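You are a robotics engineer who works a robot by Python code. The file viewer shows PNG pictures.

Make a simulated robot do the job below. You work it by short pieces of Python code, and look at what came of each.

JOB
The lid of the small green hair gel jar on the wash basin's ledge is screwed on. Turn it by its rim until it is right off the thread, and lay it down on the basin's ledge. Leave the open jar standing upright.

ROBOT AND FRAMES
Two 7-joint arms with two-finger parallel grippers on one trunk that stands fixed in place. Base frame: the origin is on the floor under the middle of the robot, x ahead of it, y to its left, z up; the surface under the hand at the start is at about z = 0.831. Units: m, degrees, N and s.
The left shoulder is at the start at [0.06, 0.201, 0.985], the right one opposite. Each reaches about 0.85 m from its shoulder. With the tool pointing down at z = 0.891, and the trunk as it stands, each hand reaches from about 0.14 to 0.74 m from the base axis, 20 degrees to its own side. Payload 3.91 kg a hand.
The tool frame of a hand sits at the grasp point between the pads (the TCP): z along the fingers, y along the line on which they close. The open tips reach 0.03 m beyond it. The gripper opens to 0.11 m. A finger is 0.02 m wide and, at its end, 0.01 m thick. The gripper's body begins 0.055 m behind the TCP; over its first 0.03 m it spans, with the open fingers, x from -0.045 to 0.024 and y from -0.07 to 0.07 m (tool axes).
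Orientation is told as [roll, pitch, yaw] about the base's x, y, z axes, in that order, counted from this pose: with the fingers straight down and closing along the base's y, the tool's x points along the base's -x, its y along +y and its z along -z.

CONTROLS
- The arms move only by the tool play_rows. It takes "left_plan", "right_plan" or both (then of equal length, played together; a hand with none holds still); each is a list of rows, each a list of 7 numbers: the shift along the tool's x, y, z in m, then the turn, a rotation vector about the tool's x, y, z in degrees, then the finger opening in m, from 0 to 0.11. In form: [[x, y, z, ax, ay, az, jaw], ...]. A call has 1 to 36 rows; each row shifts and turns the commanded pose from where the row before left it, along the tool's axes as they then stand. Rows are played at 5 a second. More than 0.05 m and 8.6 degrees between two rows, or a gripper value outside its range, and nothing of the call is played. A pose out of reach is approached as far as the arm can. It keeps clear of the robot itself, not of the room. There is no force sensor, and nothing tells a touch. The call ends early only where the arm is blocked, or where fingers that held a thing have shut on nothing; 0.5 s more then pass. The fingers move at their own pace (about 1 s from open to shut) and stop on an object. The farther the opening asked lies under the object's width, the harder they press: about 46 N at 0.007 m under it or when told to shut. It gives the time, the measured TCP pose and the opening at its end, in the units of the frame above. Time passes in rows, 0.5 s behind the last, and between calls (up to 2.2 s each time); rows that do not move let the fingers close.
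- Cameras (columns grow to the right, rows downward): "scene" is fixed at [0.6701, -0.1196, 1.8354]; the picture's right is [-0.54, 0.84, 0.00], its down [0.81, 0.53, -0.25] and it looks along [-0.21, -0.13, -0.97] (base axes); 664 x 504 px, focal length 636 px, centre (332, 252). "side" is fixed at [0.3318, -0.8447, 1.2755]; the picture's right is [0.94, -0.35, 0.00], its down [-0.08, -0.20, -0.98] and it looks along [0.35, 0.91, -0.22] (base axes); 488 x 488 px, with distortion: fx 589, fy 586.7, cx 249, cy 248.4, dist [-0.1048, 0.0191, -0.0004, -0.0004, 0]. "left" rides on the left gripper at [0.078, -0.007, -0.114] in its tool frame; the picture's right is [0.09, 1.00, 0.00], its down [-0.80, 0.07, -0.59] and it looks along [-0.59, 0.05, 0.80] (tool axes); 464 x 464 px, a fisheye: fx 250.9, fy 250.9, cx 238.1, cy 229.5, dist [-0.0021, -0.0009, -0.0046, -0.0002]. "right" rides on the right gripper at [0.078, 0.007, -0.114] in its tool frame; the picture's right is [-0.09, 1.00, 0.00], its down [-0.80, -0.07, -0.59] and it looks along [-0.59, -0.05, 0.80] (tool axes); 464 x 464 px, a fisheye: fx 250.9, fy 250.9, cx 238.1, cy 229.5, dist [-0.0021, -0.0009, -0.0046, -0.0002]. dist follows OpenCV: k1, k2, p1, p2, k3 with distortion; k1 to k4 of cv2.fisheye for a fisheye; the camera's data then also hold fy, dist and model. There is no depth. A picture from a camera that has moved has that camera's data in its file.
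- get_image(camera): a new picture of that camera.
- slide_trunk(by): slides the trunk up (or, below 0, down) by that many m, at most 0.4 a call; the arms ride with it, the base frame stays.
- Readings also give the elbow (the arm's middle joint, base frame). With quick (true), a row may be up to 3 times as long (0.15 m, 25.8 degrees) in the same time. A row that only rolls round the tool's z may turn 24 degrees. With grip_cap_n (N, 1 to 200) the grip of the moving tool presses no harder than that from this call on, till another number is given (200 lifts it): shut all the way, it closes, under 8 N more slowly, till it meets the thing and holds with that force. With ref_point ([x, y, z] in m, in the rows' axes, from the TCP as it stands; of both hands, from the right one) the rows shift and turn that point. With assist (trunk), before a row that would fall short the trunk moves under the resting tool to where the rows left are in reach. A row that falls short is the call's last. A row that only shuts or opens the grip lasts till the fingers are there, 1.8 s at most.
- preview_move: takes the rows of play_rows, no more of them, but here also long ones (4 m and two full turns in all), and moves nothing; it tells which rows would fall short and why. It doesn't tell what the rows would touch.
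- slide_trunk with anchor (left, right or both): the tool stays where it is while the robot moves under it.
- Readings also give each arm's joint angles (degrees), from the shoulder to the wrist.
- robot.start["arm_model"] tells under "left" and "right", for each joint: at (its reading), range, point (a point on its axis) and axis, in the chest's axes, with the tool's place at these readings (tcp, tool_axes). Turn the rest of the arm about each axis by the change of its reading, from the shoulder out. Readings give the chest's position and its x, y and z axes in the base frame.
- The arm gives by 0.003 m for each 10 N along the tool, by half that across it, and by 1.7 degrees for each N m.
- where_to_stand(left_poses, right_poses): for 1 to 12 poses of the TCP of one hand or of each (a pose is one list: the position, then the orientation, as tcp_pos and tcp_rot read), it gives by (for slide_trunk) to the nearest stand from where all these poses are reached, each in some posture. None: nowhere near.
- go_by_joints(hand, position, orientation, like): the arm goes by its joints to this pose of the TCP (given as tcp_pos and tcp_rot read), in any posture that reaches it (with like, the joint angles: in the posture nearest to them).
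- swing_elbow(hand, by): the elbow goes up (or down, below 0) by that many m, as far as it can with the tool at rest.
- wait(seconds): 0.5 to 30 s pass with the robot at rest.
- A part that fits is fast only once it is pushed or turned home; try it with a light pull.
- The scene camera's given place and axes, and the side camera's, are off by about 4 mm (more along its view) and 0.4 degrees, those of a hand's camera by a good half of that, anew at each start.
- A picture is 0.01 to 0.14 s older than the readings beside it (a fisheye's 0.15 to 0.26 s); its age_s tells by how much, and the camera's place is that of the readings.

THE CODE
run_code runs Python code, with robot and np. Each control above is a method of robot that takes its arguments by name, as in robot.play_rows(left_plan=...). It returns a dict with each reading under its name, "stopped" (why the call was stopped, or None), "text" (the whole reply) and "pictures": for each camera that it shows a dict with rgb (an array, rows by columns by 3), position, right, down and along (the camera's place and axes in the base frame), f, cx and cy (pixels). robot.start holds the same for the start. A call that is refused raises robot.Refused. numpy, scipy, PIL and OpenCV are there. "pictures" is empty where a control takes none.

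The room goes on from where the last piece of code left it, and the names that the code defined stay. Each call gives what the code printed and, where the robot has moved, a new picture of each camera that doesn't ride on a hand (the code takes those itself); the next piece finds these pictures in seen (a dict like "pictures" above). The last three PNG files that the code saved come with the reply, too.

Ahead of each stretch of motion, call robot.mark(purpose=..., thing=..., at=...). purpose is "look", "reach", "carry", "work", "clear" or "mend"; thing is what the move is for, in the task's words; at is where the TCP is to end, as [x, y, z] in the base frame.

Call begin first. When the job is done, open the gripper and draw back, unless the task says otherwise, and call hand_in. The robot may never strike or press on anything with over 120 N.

Request:
begin()

```text
The code runs in /workdir/runs/start0.
t: 0.0
left_tcp_pos: [0.4433, 0.0175, 1.1702]
left_tcp_rot: [-0.1, -0.1, 0.1]
left_gripper_width: 0.11
left_joint angles: [-42.1, 34.7, -1.7, 52.4, -15.8, 106.1, 38.0]
left_elbow: [0.2009, 0.1752, 1.2895]
right_tcp_pos: [0.3613, -0.338, 1.2321]
right_tcp_rot: [-0.2, -0.2, -0.1]
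right_gripper_width: 0.1101
right_joint angles: [5.5, 2.4, 5.2, 61.9, -21.1, 113.5, -9.3]
right_elbow: [0.076, -0.3175, 1.2995]
trunk travel left (down, up): [-0.429, 0.161]
chest position: [0.0037, 0.0223, 0.9884]
chest axes: [[1.0, -0.0003, -0.0034], [0.0002, 0.9998, -0.0208], [0.0034, 0.0208, 0.9998]]
at 0 s; pictures: scene, side
```

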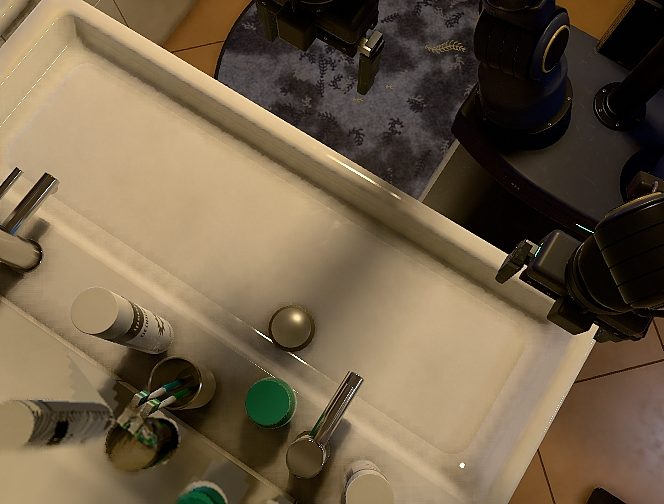

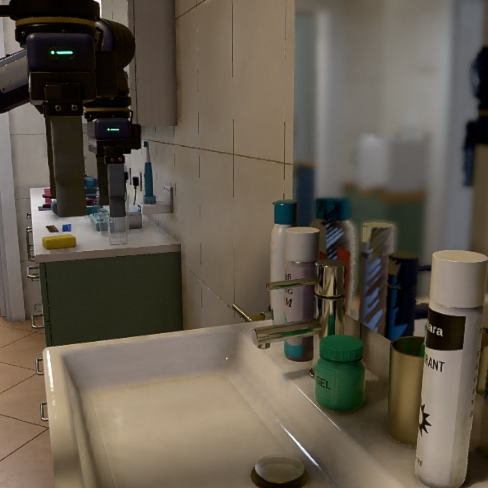

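```python
import cv2, pprint
from PIL import Image
s=robot.start
for k,v in s.items():
    if k not in('pictures','text'): print(k); pprint.pprint(v)
for c,p in s['pictures'].items():
    print(c,{k:v for k,v in p.items() if k!='rgb'})
def crop(p,box,sc,name):
    im=Image.fromarray(p['rgb'] if isinstance(p,dict) else p).crop(box)
    im=im.resize((int(im.width*sc),int(im.height*sc)),Image.BICUBIC); im.save(name)
crop(s['pictures']['scene'],(120,300,440,504),4,'a.png')
crop(s['pictures']['side'],(230,180,488,488),4,'b.png')
```

```text
stopped
None
t
0.0
left_tcp_pos
[0.4433, 0.0175, 1.1702]
left_tcp_rot
[-0.1, -0.1, 0.1]
left_gripper_width
0.11
left_joint angles
[-42.1, 34.7, -1.7, 52.4, -15.8, 106.1, 38.0]
left_elbow
[0.2009, 0.1752, 1.2895]
right_tcp_pos
[0.3613, -0.338, 1.2321]
right_tcp_rot
[-0.2, -0.2, -0.1]
right_gripper_width
0.1101
right_joint angles
[5.5, 2.4, 5.2, 61.9, -21.1, 113.5, -9.3]
right_elbow
[0.076, -0.3175, 1.2995]
trunk travel left (down, up)
[-0.429, 0.161]
chest position
[0.0037, 0.0223, 0.9884]
chest axes
[[1.0, -0.0003, -0.0034], [0.0002, 0.9998, -0.0208], [0.0034, 0.0208, 0.9998]]
arm_model
{'left': {'at': [-42.1, 34.75, -1.72, 52.42, -15.79, 106.14, 38.04],
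          'axis': [[-0.0033, 0.3233, 0.9463],
                   [0.6713, 0.7021, -0.2375],
                   [-0.4198, 0.096, -0.9025],
                   [0.6526, 0.723, -0.2266],
                   [-0.7559, 0.6007, -0.2603],
                   [0.6138, 0.7886, 0.0373],
                   [-0.0086, -0.0405, 0.9992]],
          'point': [[0.0571, 0.1289, -0.1511],
                    [0.0566, 0.1809, 0.0012],
                    [0.0992, 0.1712, 0.0927],
                    [0.1985, 0.1484, 0.3062],
                    [0.274, 0.0885, 0.3322],
                    [0.4344, -0.039, 0.3874],
                    [0.435, -0.0361, 0.3175]],
          'range': [[-129.0, 129.0],
                    [-84.0, 118.0],
                    [-147.0, 147.0],
                    [2.0, 152.0],
                    [-164.0, 164.0],
                    [-115.0, 115.0],
                    [-172.0, 172.0]],
          'slides': [False, False, False, False, False, False, False],
          'tcp': [0.4361, -0.0307, 0.1826],
          'tool_axes': [[-1.0, -0.0027, -0.0087],
                        [-0.003, 0.9992, 0.0405],
                        [0.0086, 0.0405, -0.9992]]},
 'right': {'at': [5.54, 2.4, 5.19, 61.94, -21.13, 113.51, -9.32],
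           'axis': [[0.0032, 0.3624, -0.932],
                    [0.0953, 0.9277, 0.361],
                    [0.0385, -0.3659, 0.9299],
                    [0.005, 0.9306, 0.3659],
                    [0.8999, -0.1637, 0.4041],
                    [0.1618, 0.986, 0.0392],
                    [0.0122, 0.0377, -0.9992]],
           'point': [[0.0572, -0.1635, -0.1572],
                     [0.0566, -0.2218, -0.0072],
                     [0.0605, -0.2589, 0.0871],
                     [0.0697, -0.3455, 0.3071],
                     [0.1595, -0.3618, 0.3474],
                     [0.3504, -0.3966, 0.4332],
                     [0.3513, -0.3939, 0.3632]],
           'range': [[-129.0, 129.0],
                     [-84.0, 118.0],
                     [-147.0, 147.0],
                     [2.0, 152.0],
                     [-164.0, 164.0],
                     [-115.0, 115.0],
                     [-172.0, 172.0]],
           'slides': [False, False, False, False, False, False, False],
           'tcp': [0.3529, -0.3888, 0.2283],
           'tool_axes': [[-0.9999, 0.0003, -0.0122],
                         [-0.0002, 0.9993, 0.0377],
                         [0.0122, 0.0377, -0.9992]]}}
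scene {'position': array([ 0.6701, -0.1196,  1.8354]), 'right': array([-0.5449,  0.8385,  0.    ]), 'down': array([ 0.8125,  0.528 , -0.247 ]), 'along': array([-0.2071, -0.1346, -0.969 ]), 'f': 636.5, 'cx': 332.0, 'cy': 252.0, 'age_s': 0.071}
right {'position': array([ 0.2825, -0.3297,  1.3459]), 'right': array([ 0.0883,  0.9961, -0.0035]), 'down': array([ 0.7983, -0.0688,  0.5984]), 'along': array([ 0.5958, -0.0556, -0.8012]), 'f': 250.9, 'cx': 238.1, 'cy': 229.5, 'fy': 250.9, 'dist': array([-0.0021, -0.0009, -0.0046, -0.0002]), 'model': 'fisheye', 'age_s': 0.242}
left {'position': array([0.3657, 0.0107, 1.2841]), 'right': array([-0.0904,  0.9959, -0.0016]), 'down': array([0.7995, 0.0735, 0.5962]), 'along': array([ 0.5938,  0.0525, -0.8029]), 'f': 250.9, 'cx': 238.1, 'cy': 229.5, 'fy': 250.9, 'dist': array([-0.0021, -0.0009, -0.0046, -0.0002]), 'model': 'fisheye', 'age_s': 0.226}
side {'position': array([ 0.3318, -0.8447,  1.2755]), 'right': array([ 0.9351, -0.3544,  0.    ]), 'down': array([-0.0774, -0.2042, -0.9759]), 'along': array([ 0.3459,  0.9125, -0.2184]), 'f': 589.0, 'cx': 249.0, 'cy': 248.4, 'fy': 586.7, 'dist': array([-0.1048,  0.0191, -0.0004, -0.0004,  0.    ]), 'model': 'radial', 'age_s': 0.096}
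at 0 s; pictures: a.png, b.png
```

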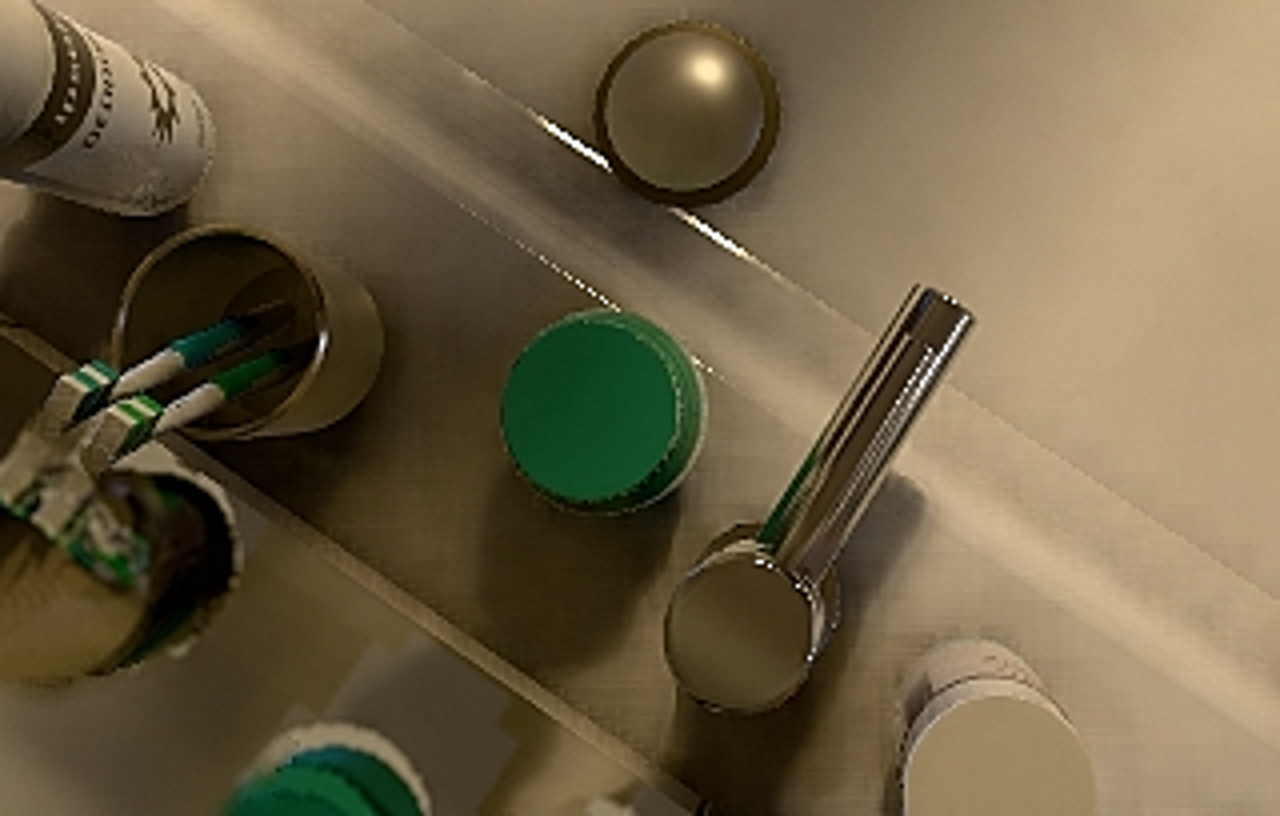

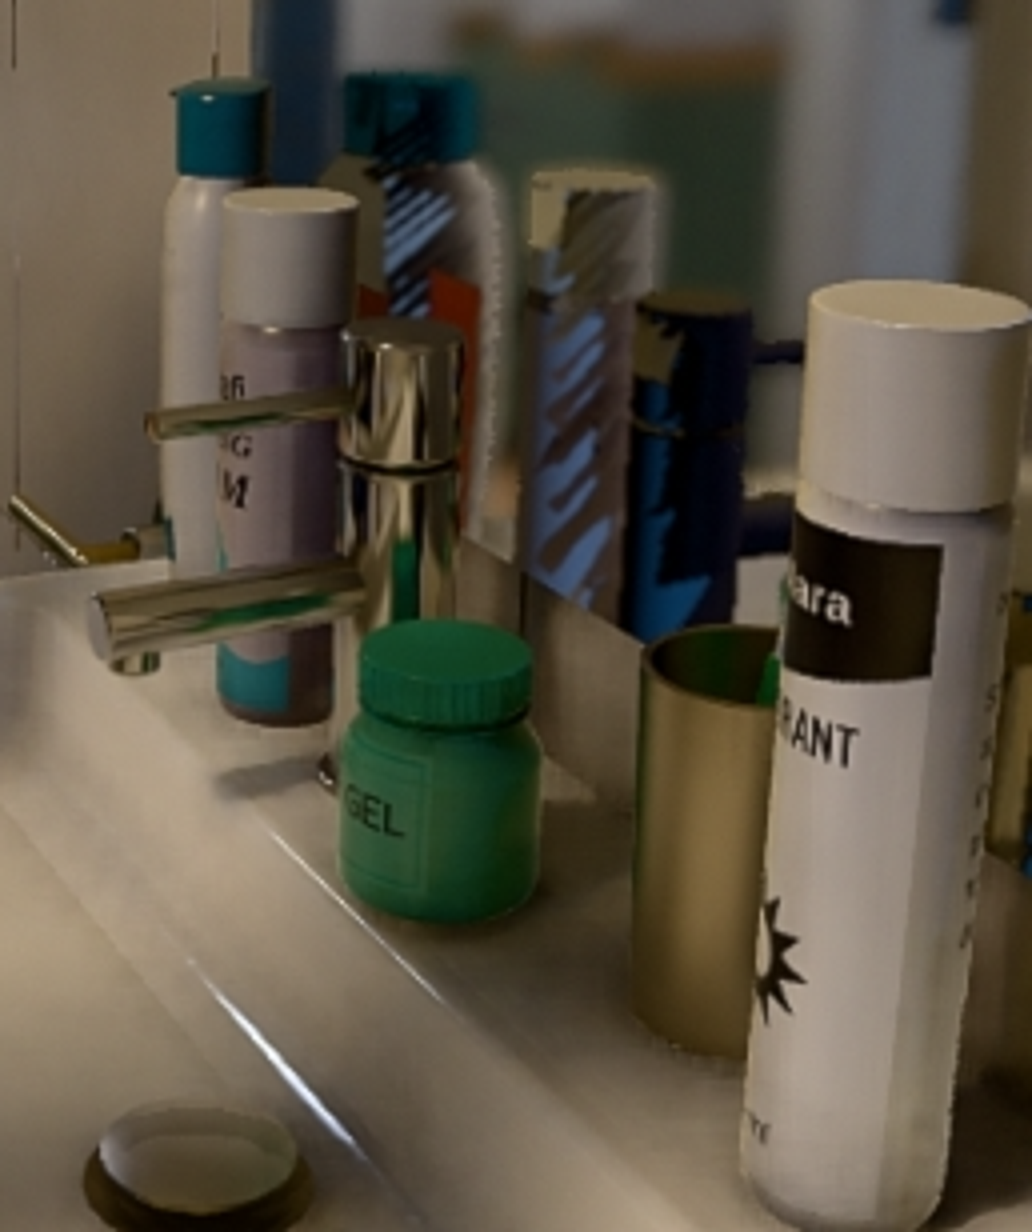

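```python
crop(s['pictures']['left'],(0,0,464,464),2.4,'a.png')
crop(s['pictures']['right'],(0,0,464,464),2.4,'b.png')
crop(s['pictures']['scene'],(0,0,664,504),2,'c.png')
```

```text
at 0 s; pictures: a.png, b.png, c.png
```

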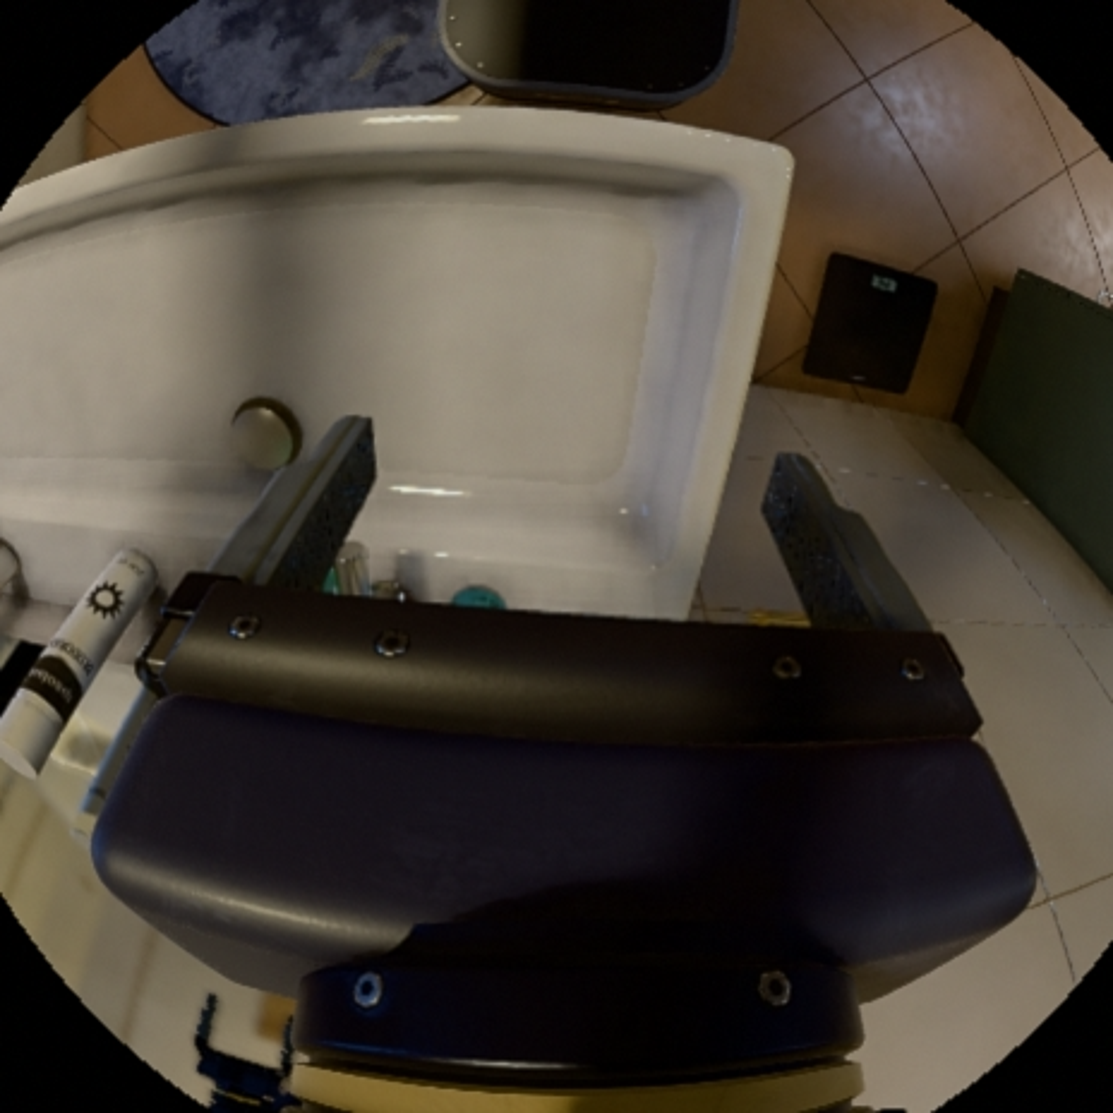

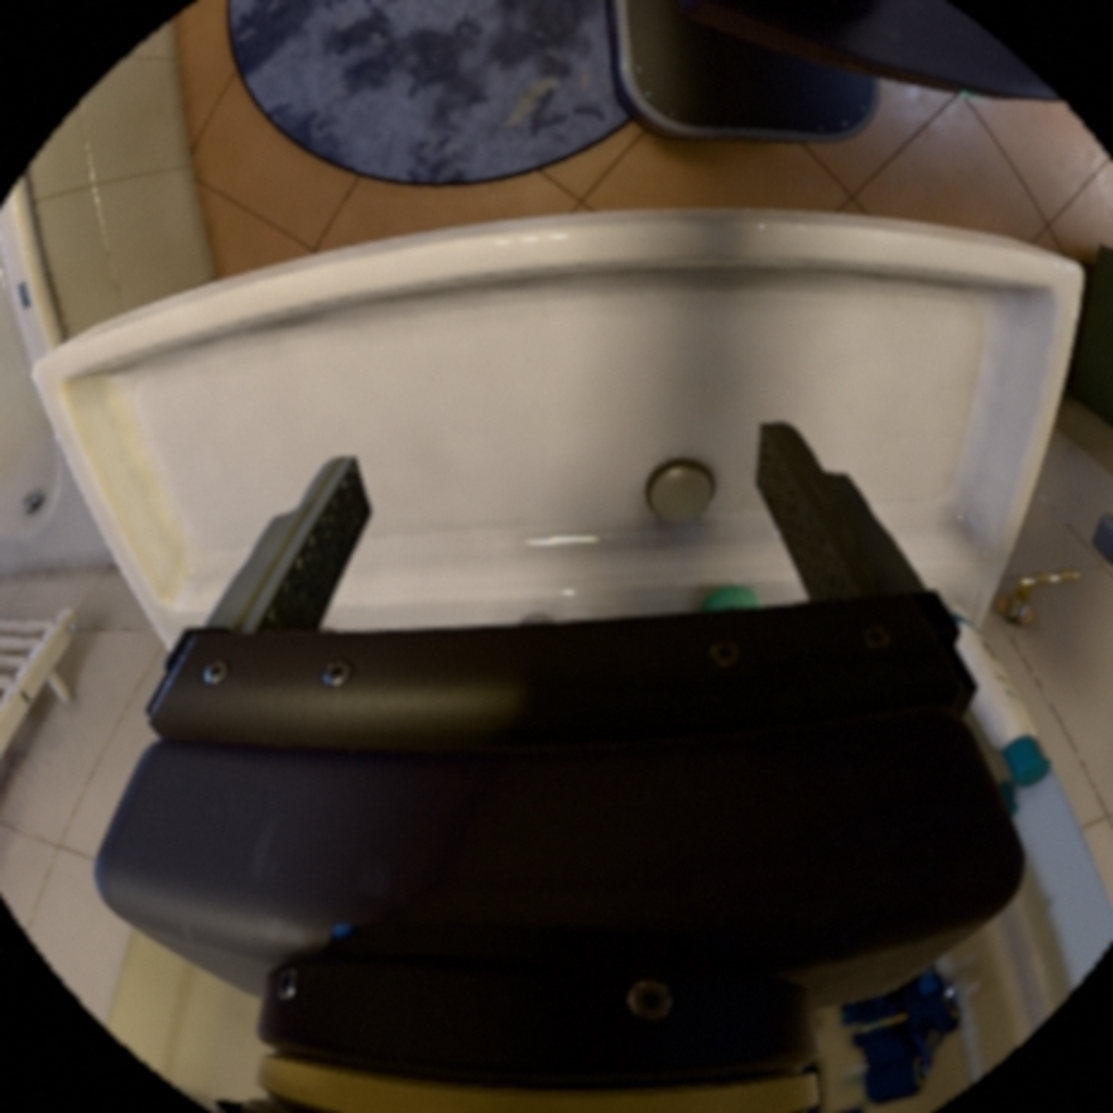

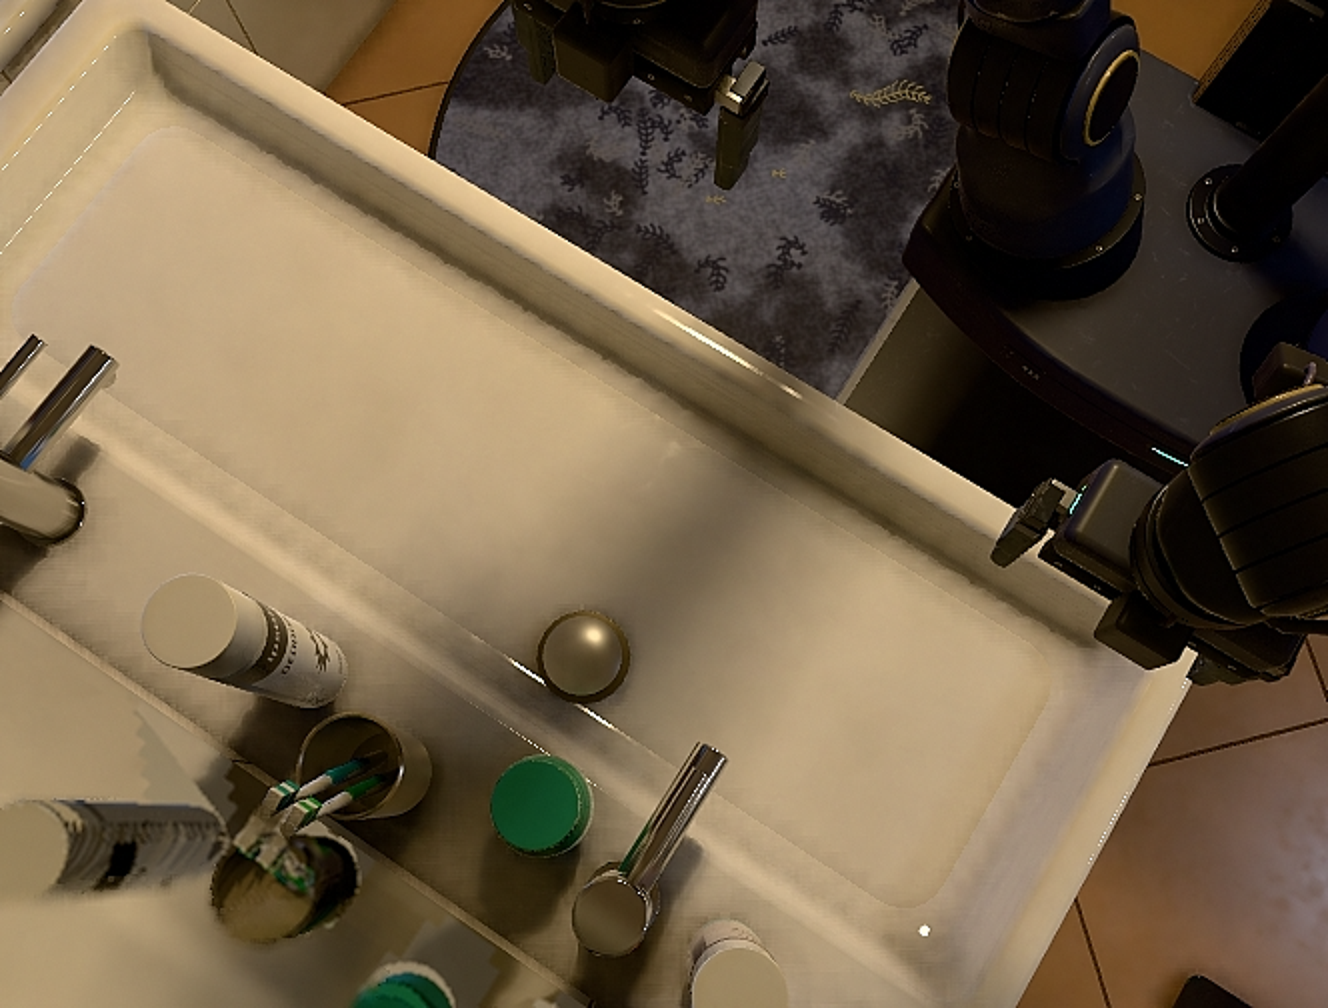

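```python
from scipy.spatial.transform import Rotation as Rot, Slerp
from scipy.optimize import least_squares
def KD(p):
    K=np.array([[p['f'],0,p['cx']],[0,p.get('fy',p['f']),p['cy']],[0,0,1.]]); return K,np.array(p.get('dist',np.zeros(5)),float)
def CR(p): return np.array([p['right'],p['down'],p['along']],float)
def ray(p,uv):
    K,D=KD(p); a=np.array(uv,float).reshape(1,1,2)
    if p.get('model')=='fisheye': n=cv2.fisheye.undistortPoints(a,K,D)
    else: n=cv2.undistortPoints(a,K,D)
    d=np.array([*n.ravel(),1])@CR(p); return np.array(p['position']),d/np.linalg.norm(d)
def proj(p,X):
    X=np.atleast_2d(np.array(X,float)); K,D=KD(p); C=(X-np.array(p['position']))@CR(p).T
    if p.get('model')=='fisheye':
        r=np.hypot(C[:,0],C[:,1])+1e-12; th=np.arctan2(r,C[:,2]); td=th*(1+D[0]*th**2+D[1]*th**4+D[2]*th**6+D[3]*th**8)
        return np.c_[K[0,0]*td*C[:,0]/r+K[0,2],K[1,1]*td*C[:,1]/r+K[1,2]]
    return cv2.projectPoints(C.reshape(-1,1,3),np.zeros(3),np.zeros(3),K,D)[0].reshape(-1,2)
def onz(p,uv,z):
    o,d=ray(p,uv); return o+d*(z-o[2])/d[2]
def tri(*obs):
    A=np.zeros((3,3));b=np.zeros(3);rs=[ray(p,uv) for p,uv in obs]
    for o,d in rs:
        M=np.eye(3)-np.outer(d,d);A+=M;b+=M@o
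    X=np.linalg.solve(A,b); return X,[np.linalg.norm(np.cross(X-o,d)) for o,d in rs]
np.set_printoptions(precision=4,suppress=True)
P0=s['pictures']; sc=P0['scene']; sd=P0['side']
A=lambda u,v:(120+u/4-.5,300+v/4-.5)
B=lambda u,v:(230+u/4-.5,180+v/4-.5)
print('lid top',tri((sc,A(589,408)),(sd,B(445,648))))
print('tap top',tri((sc,A(739,633)),(sd,B(403,333))))
print('spout end',tri((sc,A(947,300)),(sd,B(97,615))))
print('lever end',tri((sc,A(915,340)),(sd,B(150,425))))
print('deo top',tri((sc,(95,310.5)),(sd,B(921,304))))
print('foam top',tri((sc,A(1000,790)),(sd,B(291,201))))
print('drain',tri((sc,A(686,108)),(sd,B(198,1140))))
print('cup top',tri((sc,A(222,332)),(sd,B(760,667))))
```

```text
lid top (array([ 0.7046, -0.2006,  0.9835]), [np.float64(0.0019145115566859081), np.float64(0.0019145115566857414)])
tap top (array([ 0.7292, -0.1207,  1.0712]), [np.float64(0.0015223836811425252), np.float64(0.0015223836811426373)])
spout end (array([ 0.6115, -0.1211,  0.98  ]), [np.float64(0.001637443774876861), np.float64(0.0016374437748769095)])
lever end (array([ 0.631 , -0.1225,  1.0477]), [np.float64(0.0010340145657018246), np.float64(0.001034014565701812)])
deo top (array([ 0.7205, -0.3985,  1.1437]), [np.float64(0.001601821666479722), np.float64(0.0016018216664798236)])
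foam top (array([ 0.7225, -0.0396,  1.1056]), [np.float64(0.002144907027169954), np.float64(0.002144907027170036)])
drain (array([ 0.5965, -0.246 ,  0.8492]), [np.float64(0.0025809890175513195), np.float64(0.0025809890175513914)])
cup top (array([ 0.7481, -0.3096,  1.0108]), [np.float64(0.002513117014827076), np.float64(0.002513117014827282)])
at 0 s; pictures: none, as the robot has not moved
```

```python
def avg(cam,n=6):
    ims=[];
    for i in range(n):
        r=robot.get_image(camera=cam); p=r['pictures'][cam]; ims.append(p['rgb'].astype(float))
    p=dict(p); p['rgb']=np.mean(ims,0).round().astype(np.uint8); return p
def gam(p,g=0.6):
    a=p['rgb'] if isinstance(p,dict) else p
    return (255*(a/255.)**g).astype(np.uint8)
r=robot.get_image(camera='side'); print(r['text'])
crop(gam(sd),(300,320,380,420),12,'a.png')
crop(gam(sc),(230,360,330,450),12,'b.png')
crop(gam(sd,.45),(0,0,200,260),4.5,'c.png')
```

```text
taken
at 0 s; pictures: a.png, b.png, c.png
```

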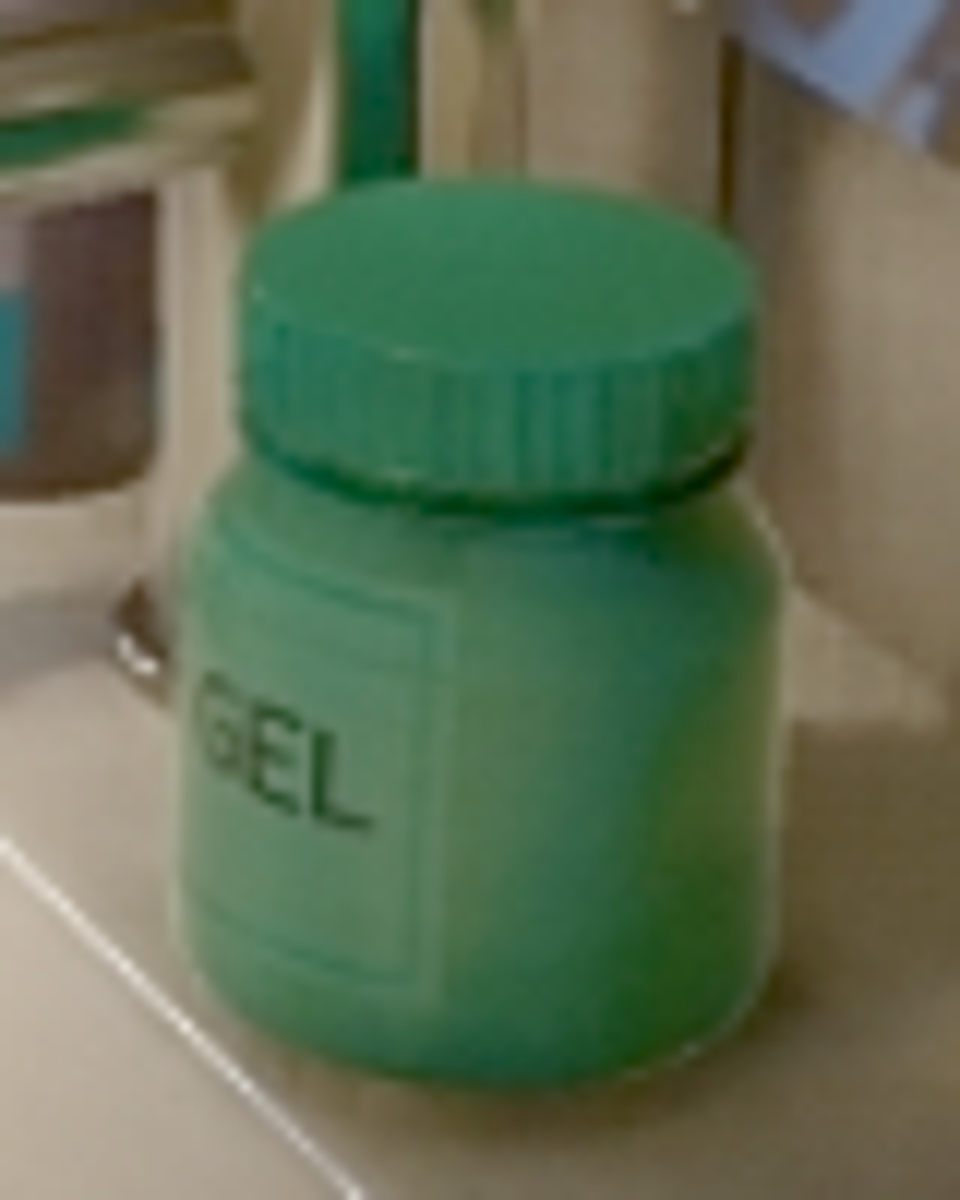

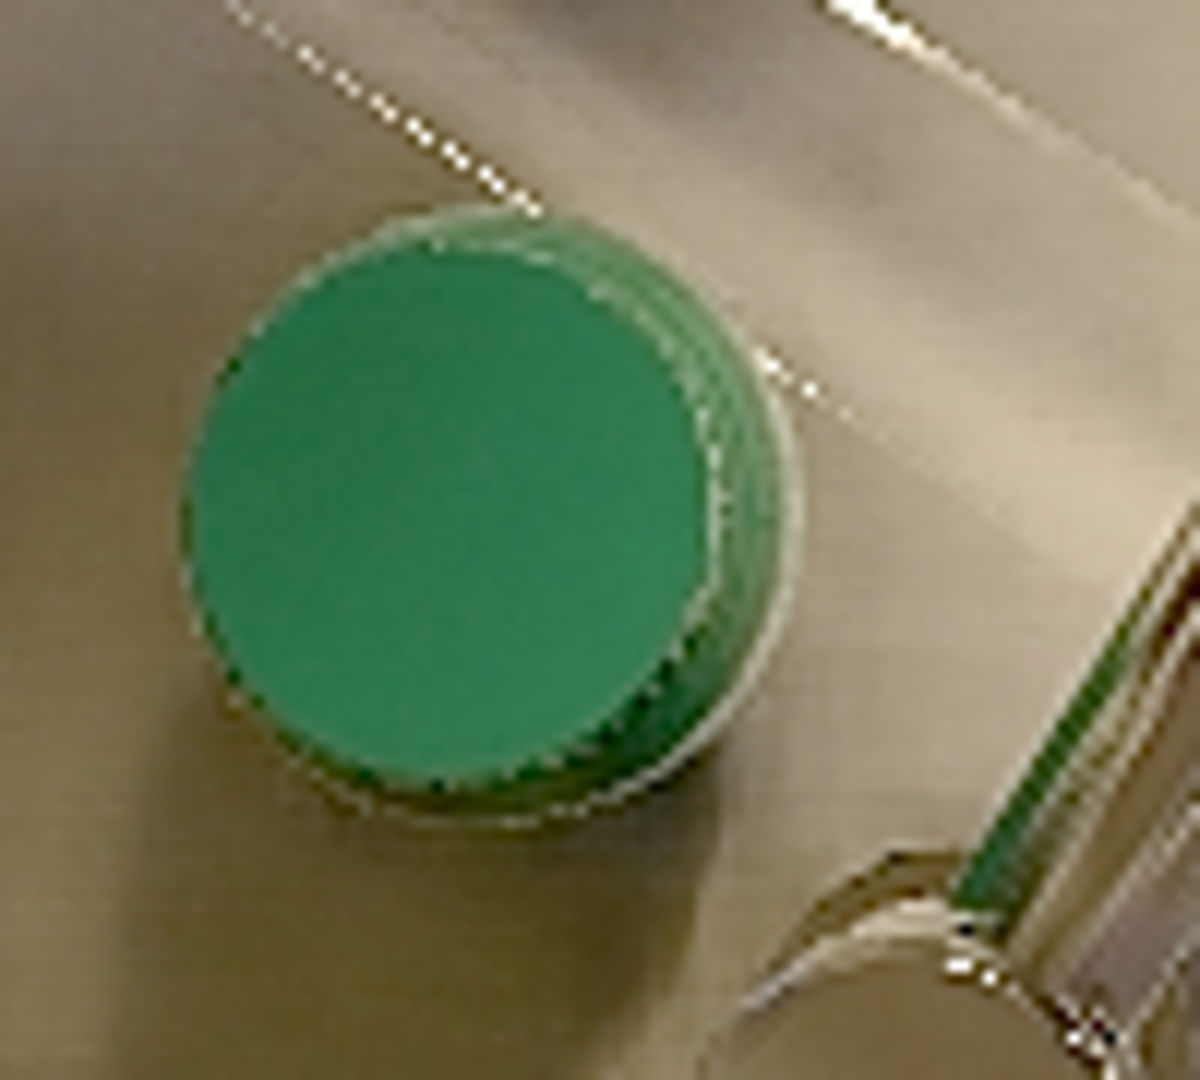

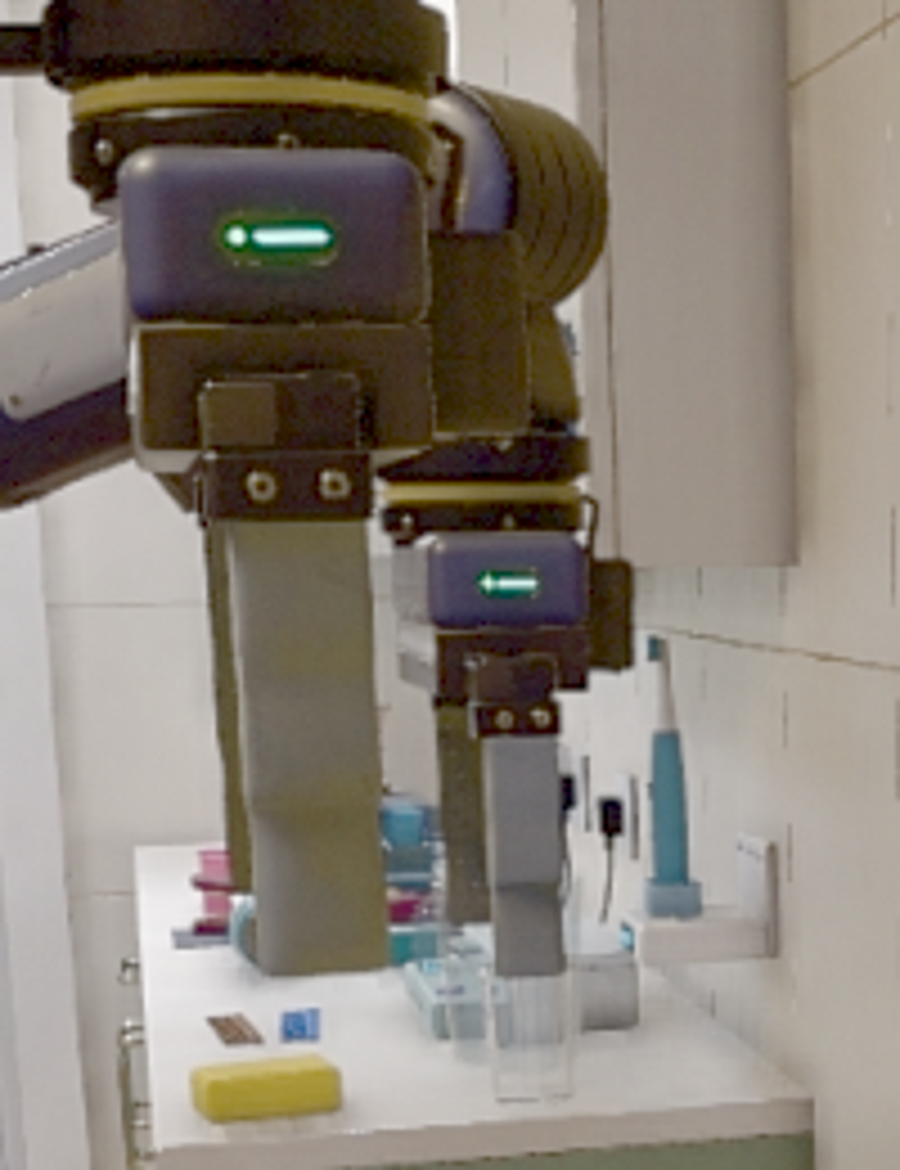

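```python
from PIL import ImageDraw
R0=np.diag([-1.,1,-1])
def Rm(rpy): return Rot.from_euler('xyz',rpy,degrees=True).as_matrix()@R0
def rpy(R): return Rot.from_matrix(R@R0.T).as_euler('xyz',degrees=True)
def circ(c,r,n=60):
    t=np.linspace(0,2*np.pi,n); return np.array(c)+np.c_[r*np.cos(t),r*np.sin(t),0*t]
def over(p,box,scl,name,lines,g=0.6):
    im=Image.fromarray(gam(p,g)).crop(box); im=im.resize((int(im.width*scl),int(im.height*scl)),Image.BICUBIC); d=ImageDraw.Draw(im)
    for L in lines:
        uv=(proj(p,L)+.5-np.array(box[:2]))*scl
        if len(uv)==1: d.ellipse([uv[0,0]-3,uv[0,1]-3,uv[0,0]+3,uv[0,1]+3],outline='red')
        else: d.line([tuple(x) for x in uv],fill='red',width=1)
    im.save(name)
def fingers(pos,R,w):
    out=[]
    for sg in(1,-1):
        for y in (w/2,w/2+.01):
            out.append(np.array(pos)+np.array([[.01,sg*y,-.055],[.01,sg*y,.03],[-.01,sg*y,.03],[-.01,sg*y,-.055]])@R.T)
    return out
F=fingers(s['left_tcp_pos'],Rm(s['left_tcp_rot']),.11)+fingers(s['right_tcp_pos'],Rm(s['right_tcp_rot']),.11)
over(sd,(0,0,200,260),4.5,'c.png',F,.45)
A=lambda u,v:(230+u/12-.5,360+v/12-.5)
B=lambda u,v:(300+u/12-.5,320+v/12-.5)
c,e=tri((sc,A(448,516)),(sd,B(502,273))); print(c,e)
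print('r scene',np.linalg.norm(onz(sc,A(182,516),c[2])-onz(sc,A(714,516),c[2]))/2)
cs=onz(sd,B(502,273),c[2]); cc=onz(sc,A(448,516),c[2]); print(cs,cc)
o,d=ray(sd,B(502,273)); cs=o+d*((c-o)@d); print(cs)
def jar(c): return [circ(c,.0293),circ(c-[0,0,.016],.0293),circ(c-[0,0,.034],.0352),circ(c-[0,0,.076],.0352),circ(c-[0,0,.084],.03)]
over(sd,(300,320,380,420),12,'a.png',jar(cs))
over(sc,(230,360,330,450),12,'b.png',jar(cc))
```

```text
[ 0.7058 -0.2     0.982 ] [np.float64(0.002038764924140611), np.float64(0.0020387649241404722)]
r scene 0.028928001666449703
[ 0.7078 -0.2006  0.982 ] [ 0.704 -0.199  0.982]
[ 0.7076 -0.201   0.9822]
at 0 s; pictures: c.png, a.png, b.png
```

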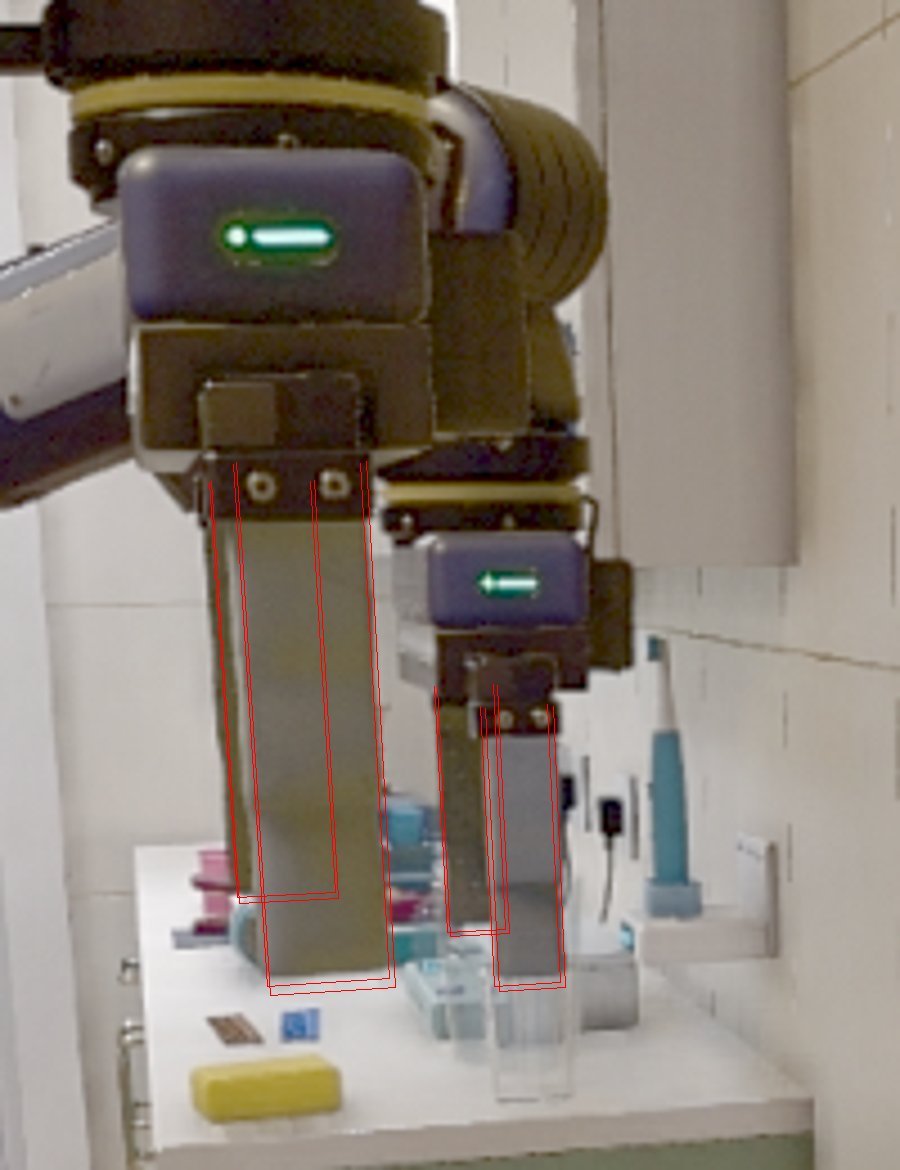

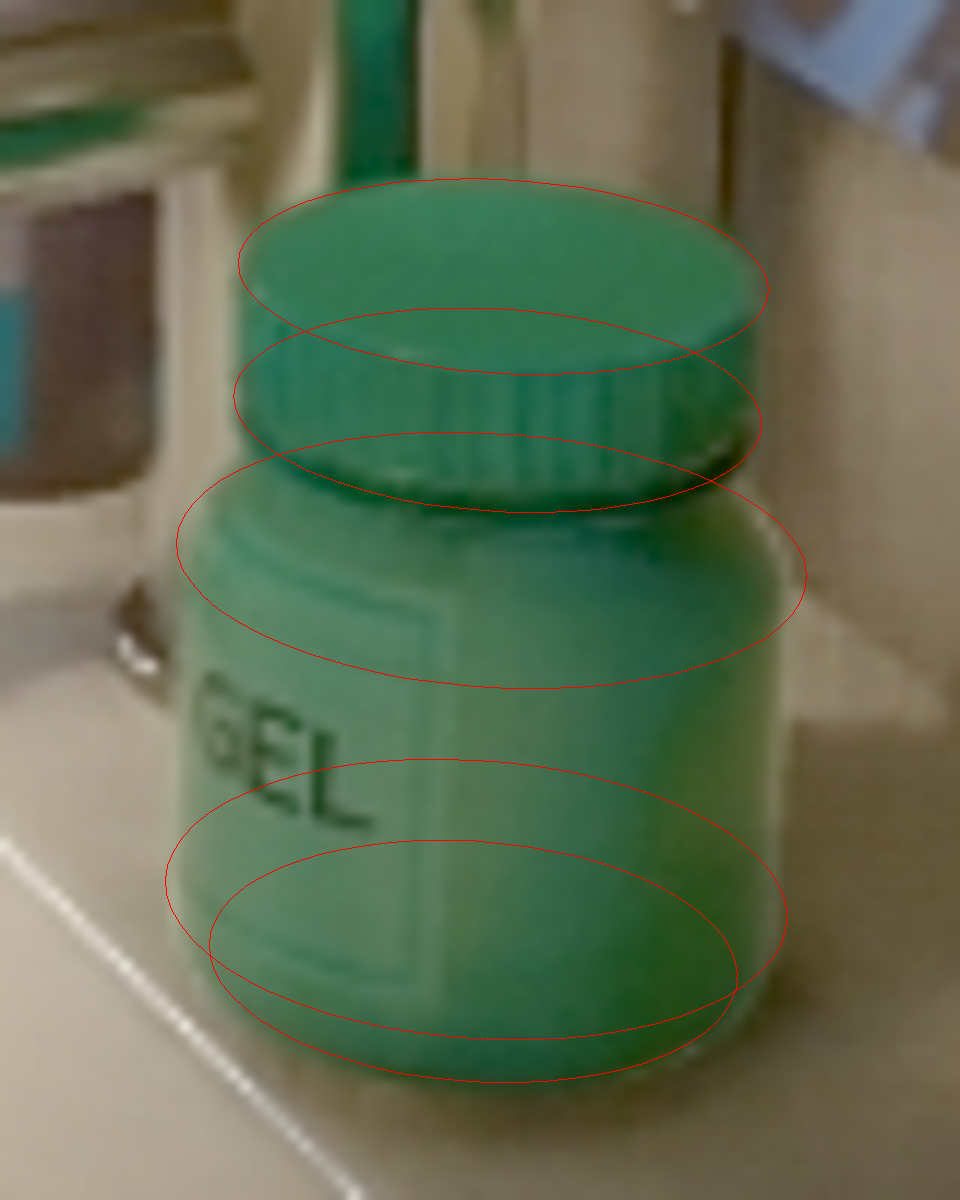

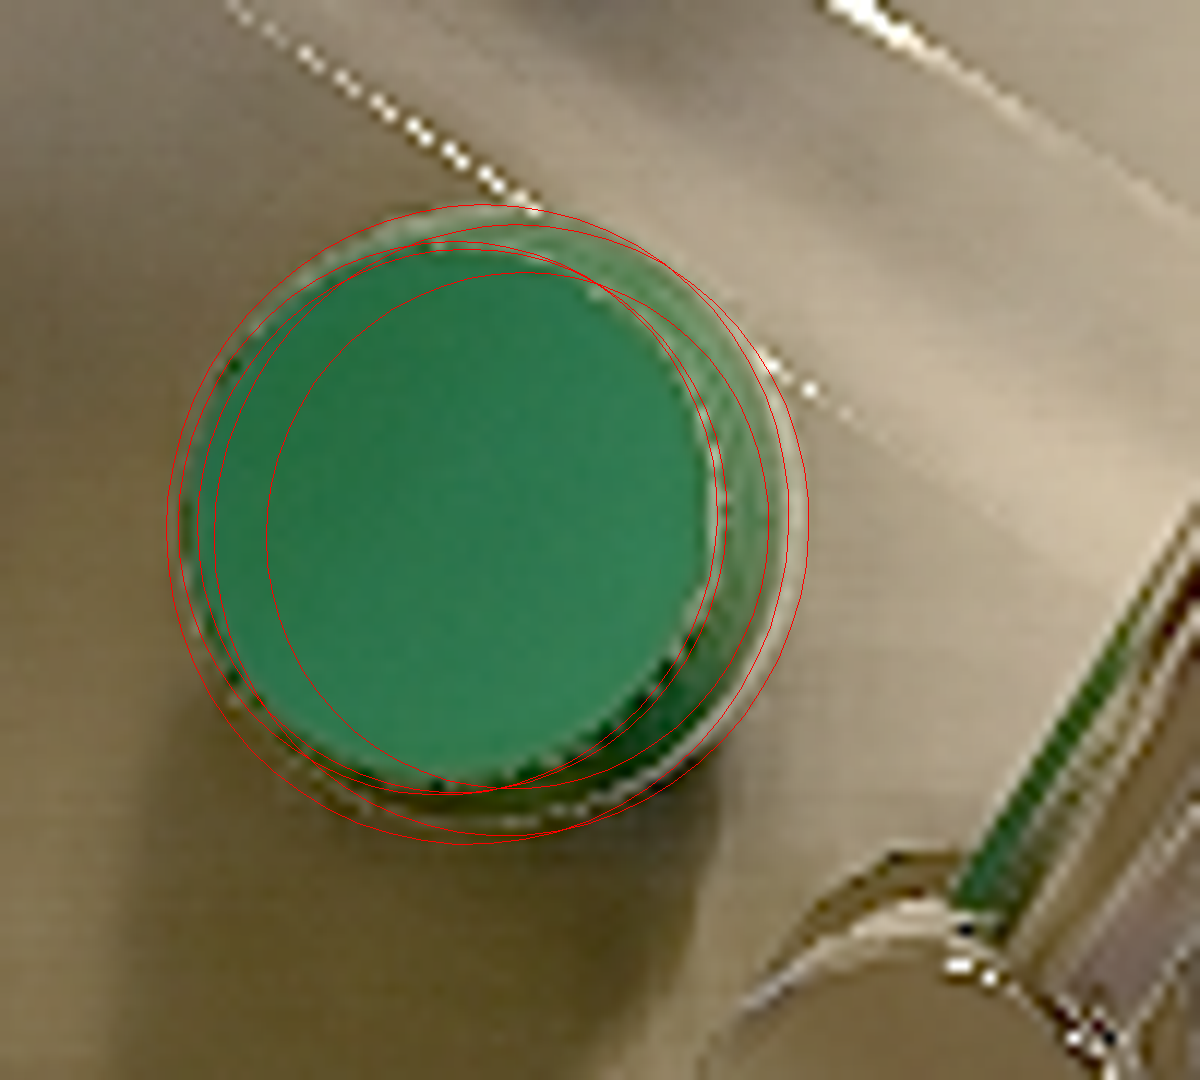

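```python
def ortho(p,z,xr,yr,res,name,g=.7,lines=[]):
    xs=np.arange(xr[1],xr[0],-res); ys=np.arange(yr[1],yr[0],-res)
    X,Y=np.meshgrid(xs,ys,indexing='ij'); uv=proj(p,np.c_[X.ravel(),Y.ravel(),np.full(X.size,z)]).astype(np.float32)
    im=cv2.remap(gam(p,g),uv[:,0].reshape(X.shape),uv[:,1].reshape(X.shape),cv2.INTER_CUBIC)
    im=Image.fromarray(im); d=ImageDraw.Draw(im)
    for x in np.arange(np.ceil(xr[0]*20)/20,xr[1],.05):
        v=(xr[1]-x)/res; d.line([0,v,im.width,v],fill=(0,120,255)); d.text((2,v),'x%.2f'%x,fill='red')
    for y in np.arange(np.ceil(yr[0]*20)/20,yr[1],.05):
        u=(yr[1]-y)/res; d.line([u,0,u,im.height],fill=(0,120,255)); d.text((u+2,2),'%.2f'%y,fill='red')
    for L in lines: d.line([((yr[1]-q[1])/res,(xr[1]-q[0])/res) for q in L],fill='red')
    im.save(name)
ortho(sc,.896,(.2,.9),(-.8,.25),.0008,'a.png')
crop(gam(sd),(0,0,488,488),2.4,'b.png')
```

```text
at 0 s; pictures: a.png, b.png
```

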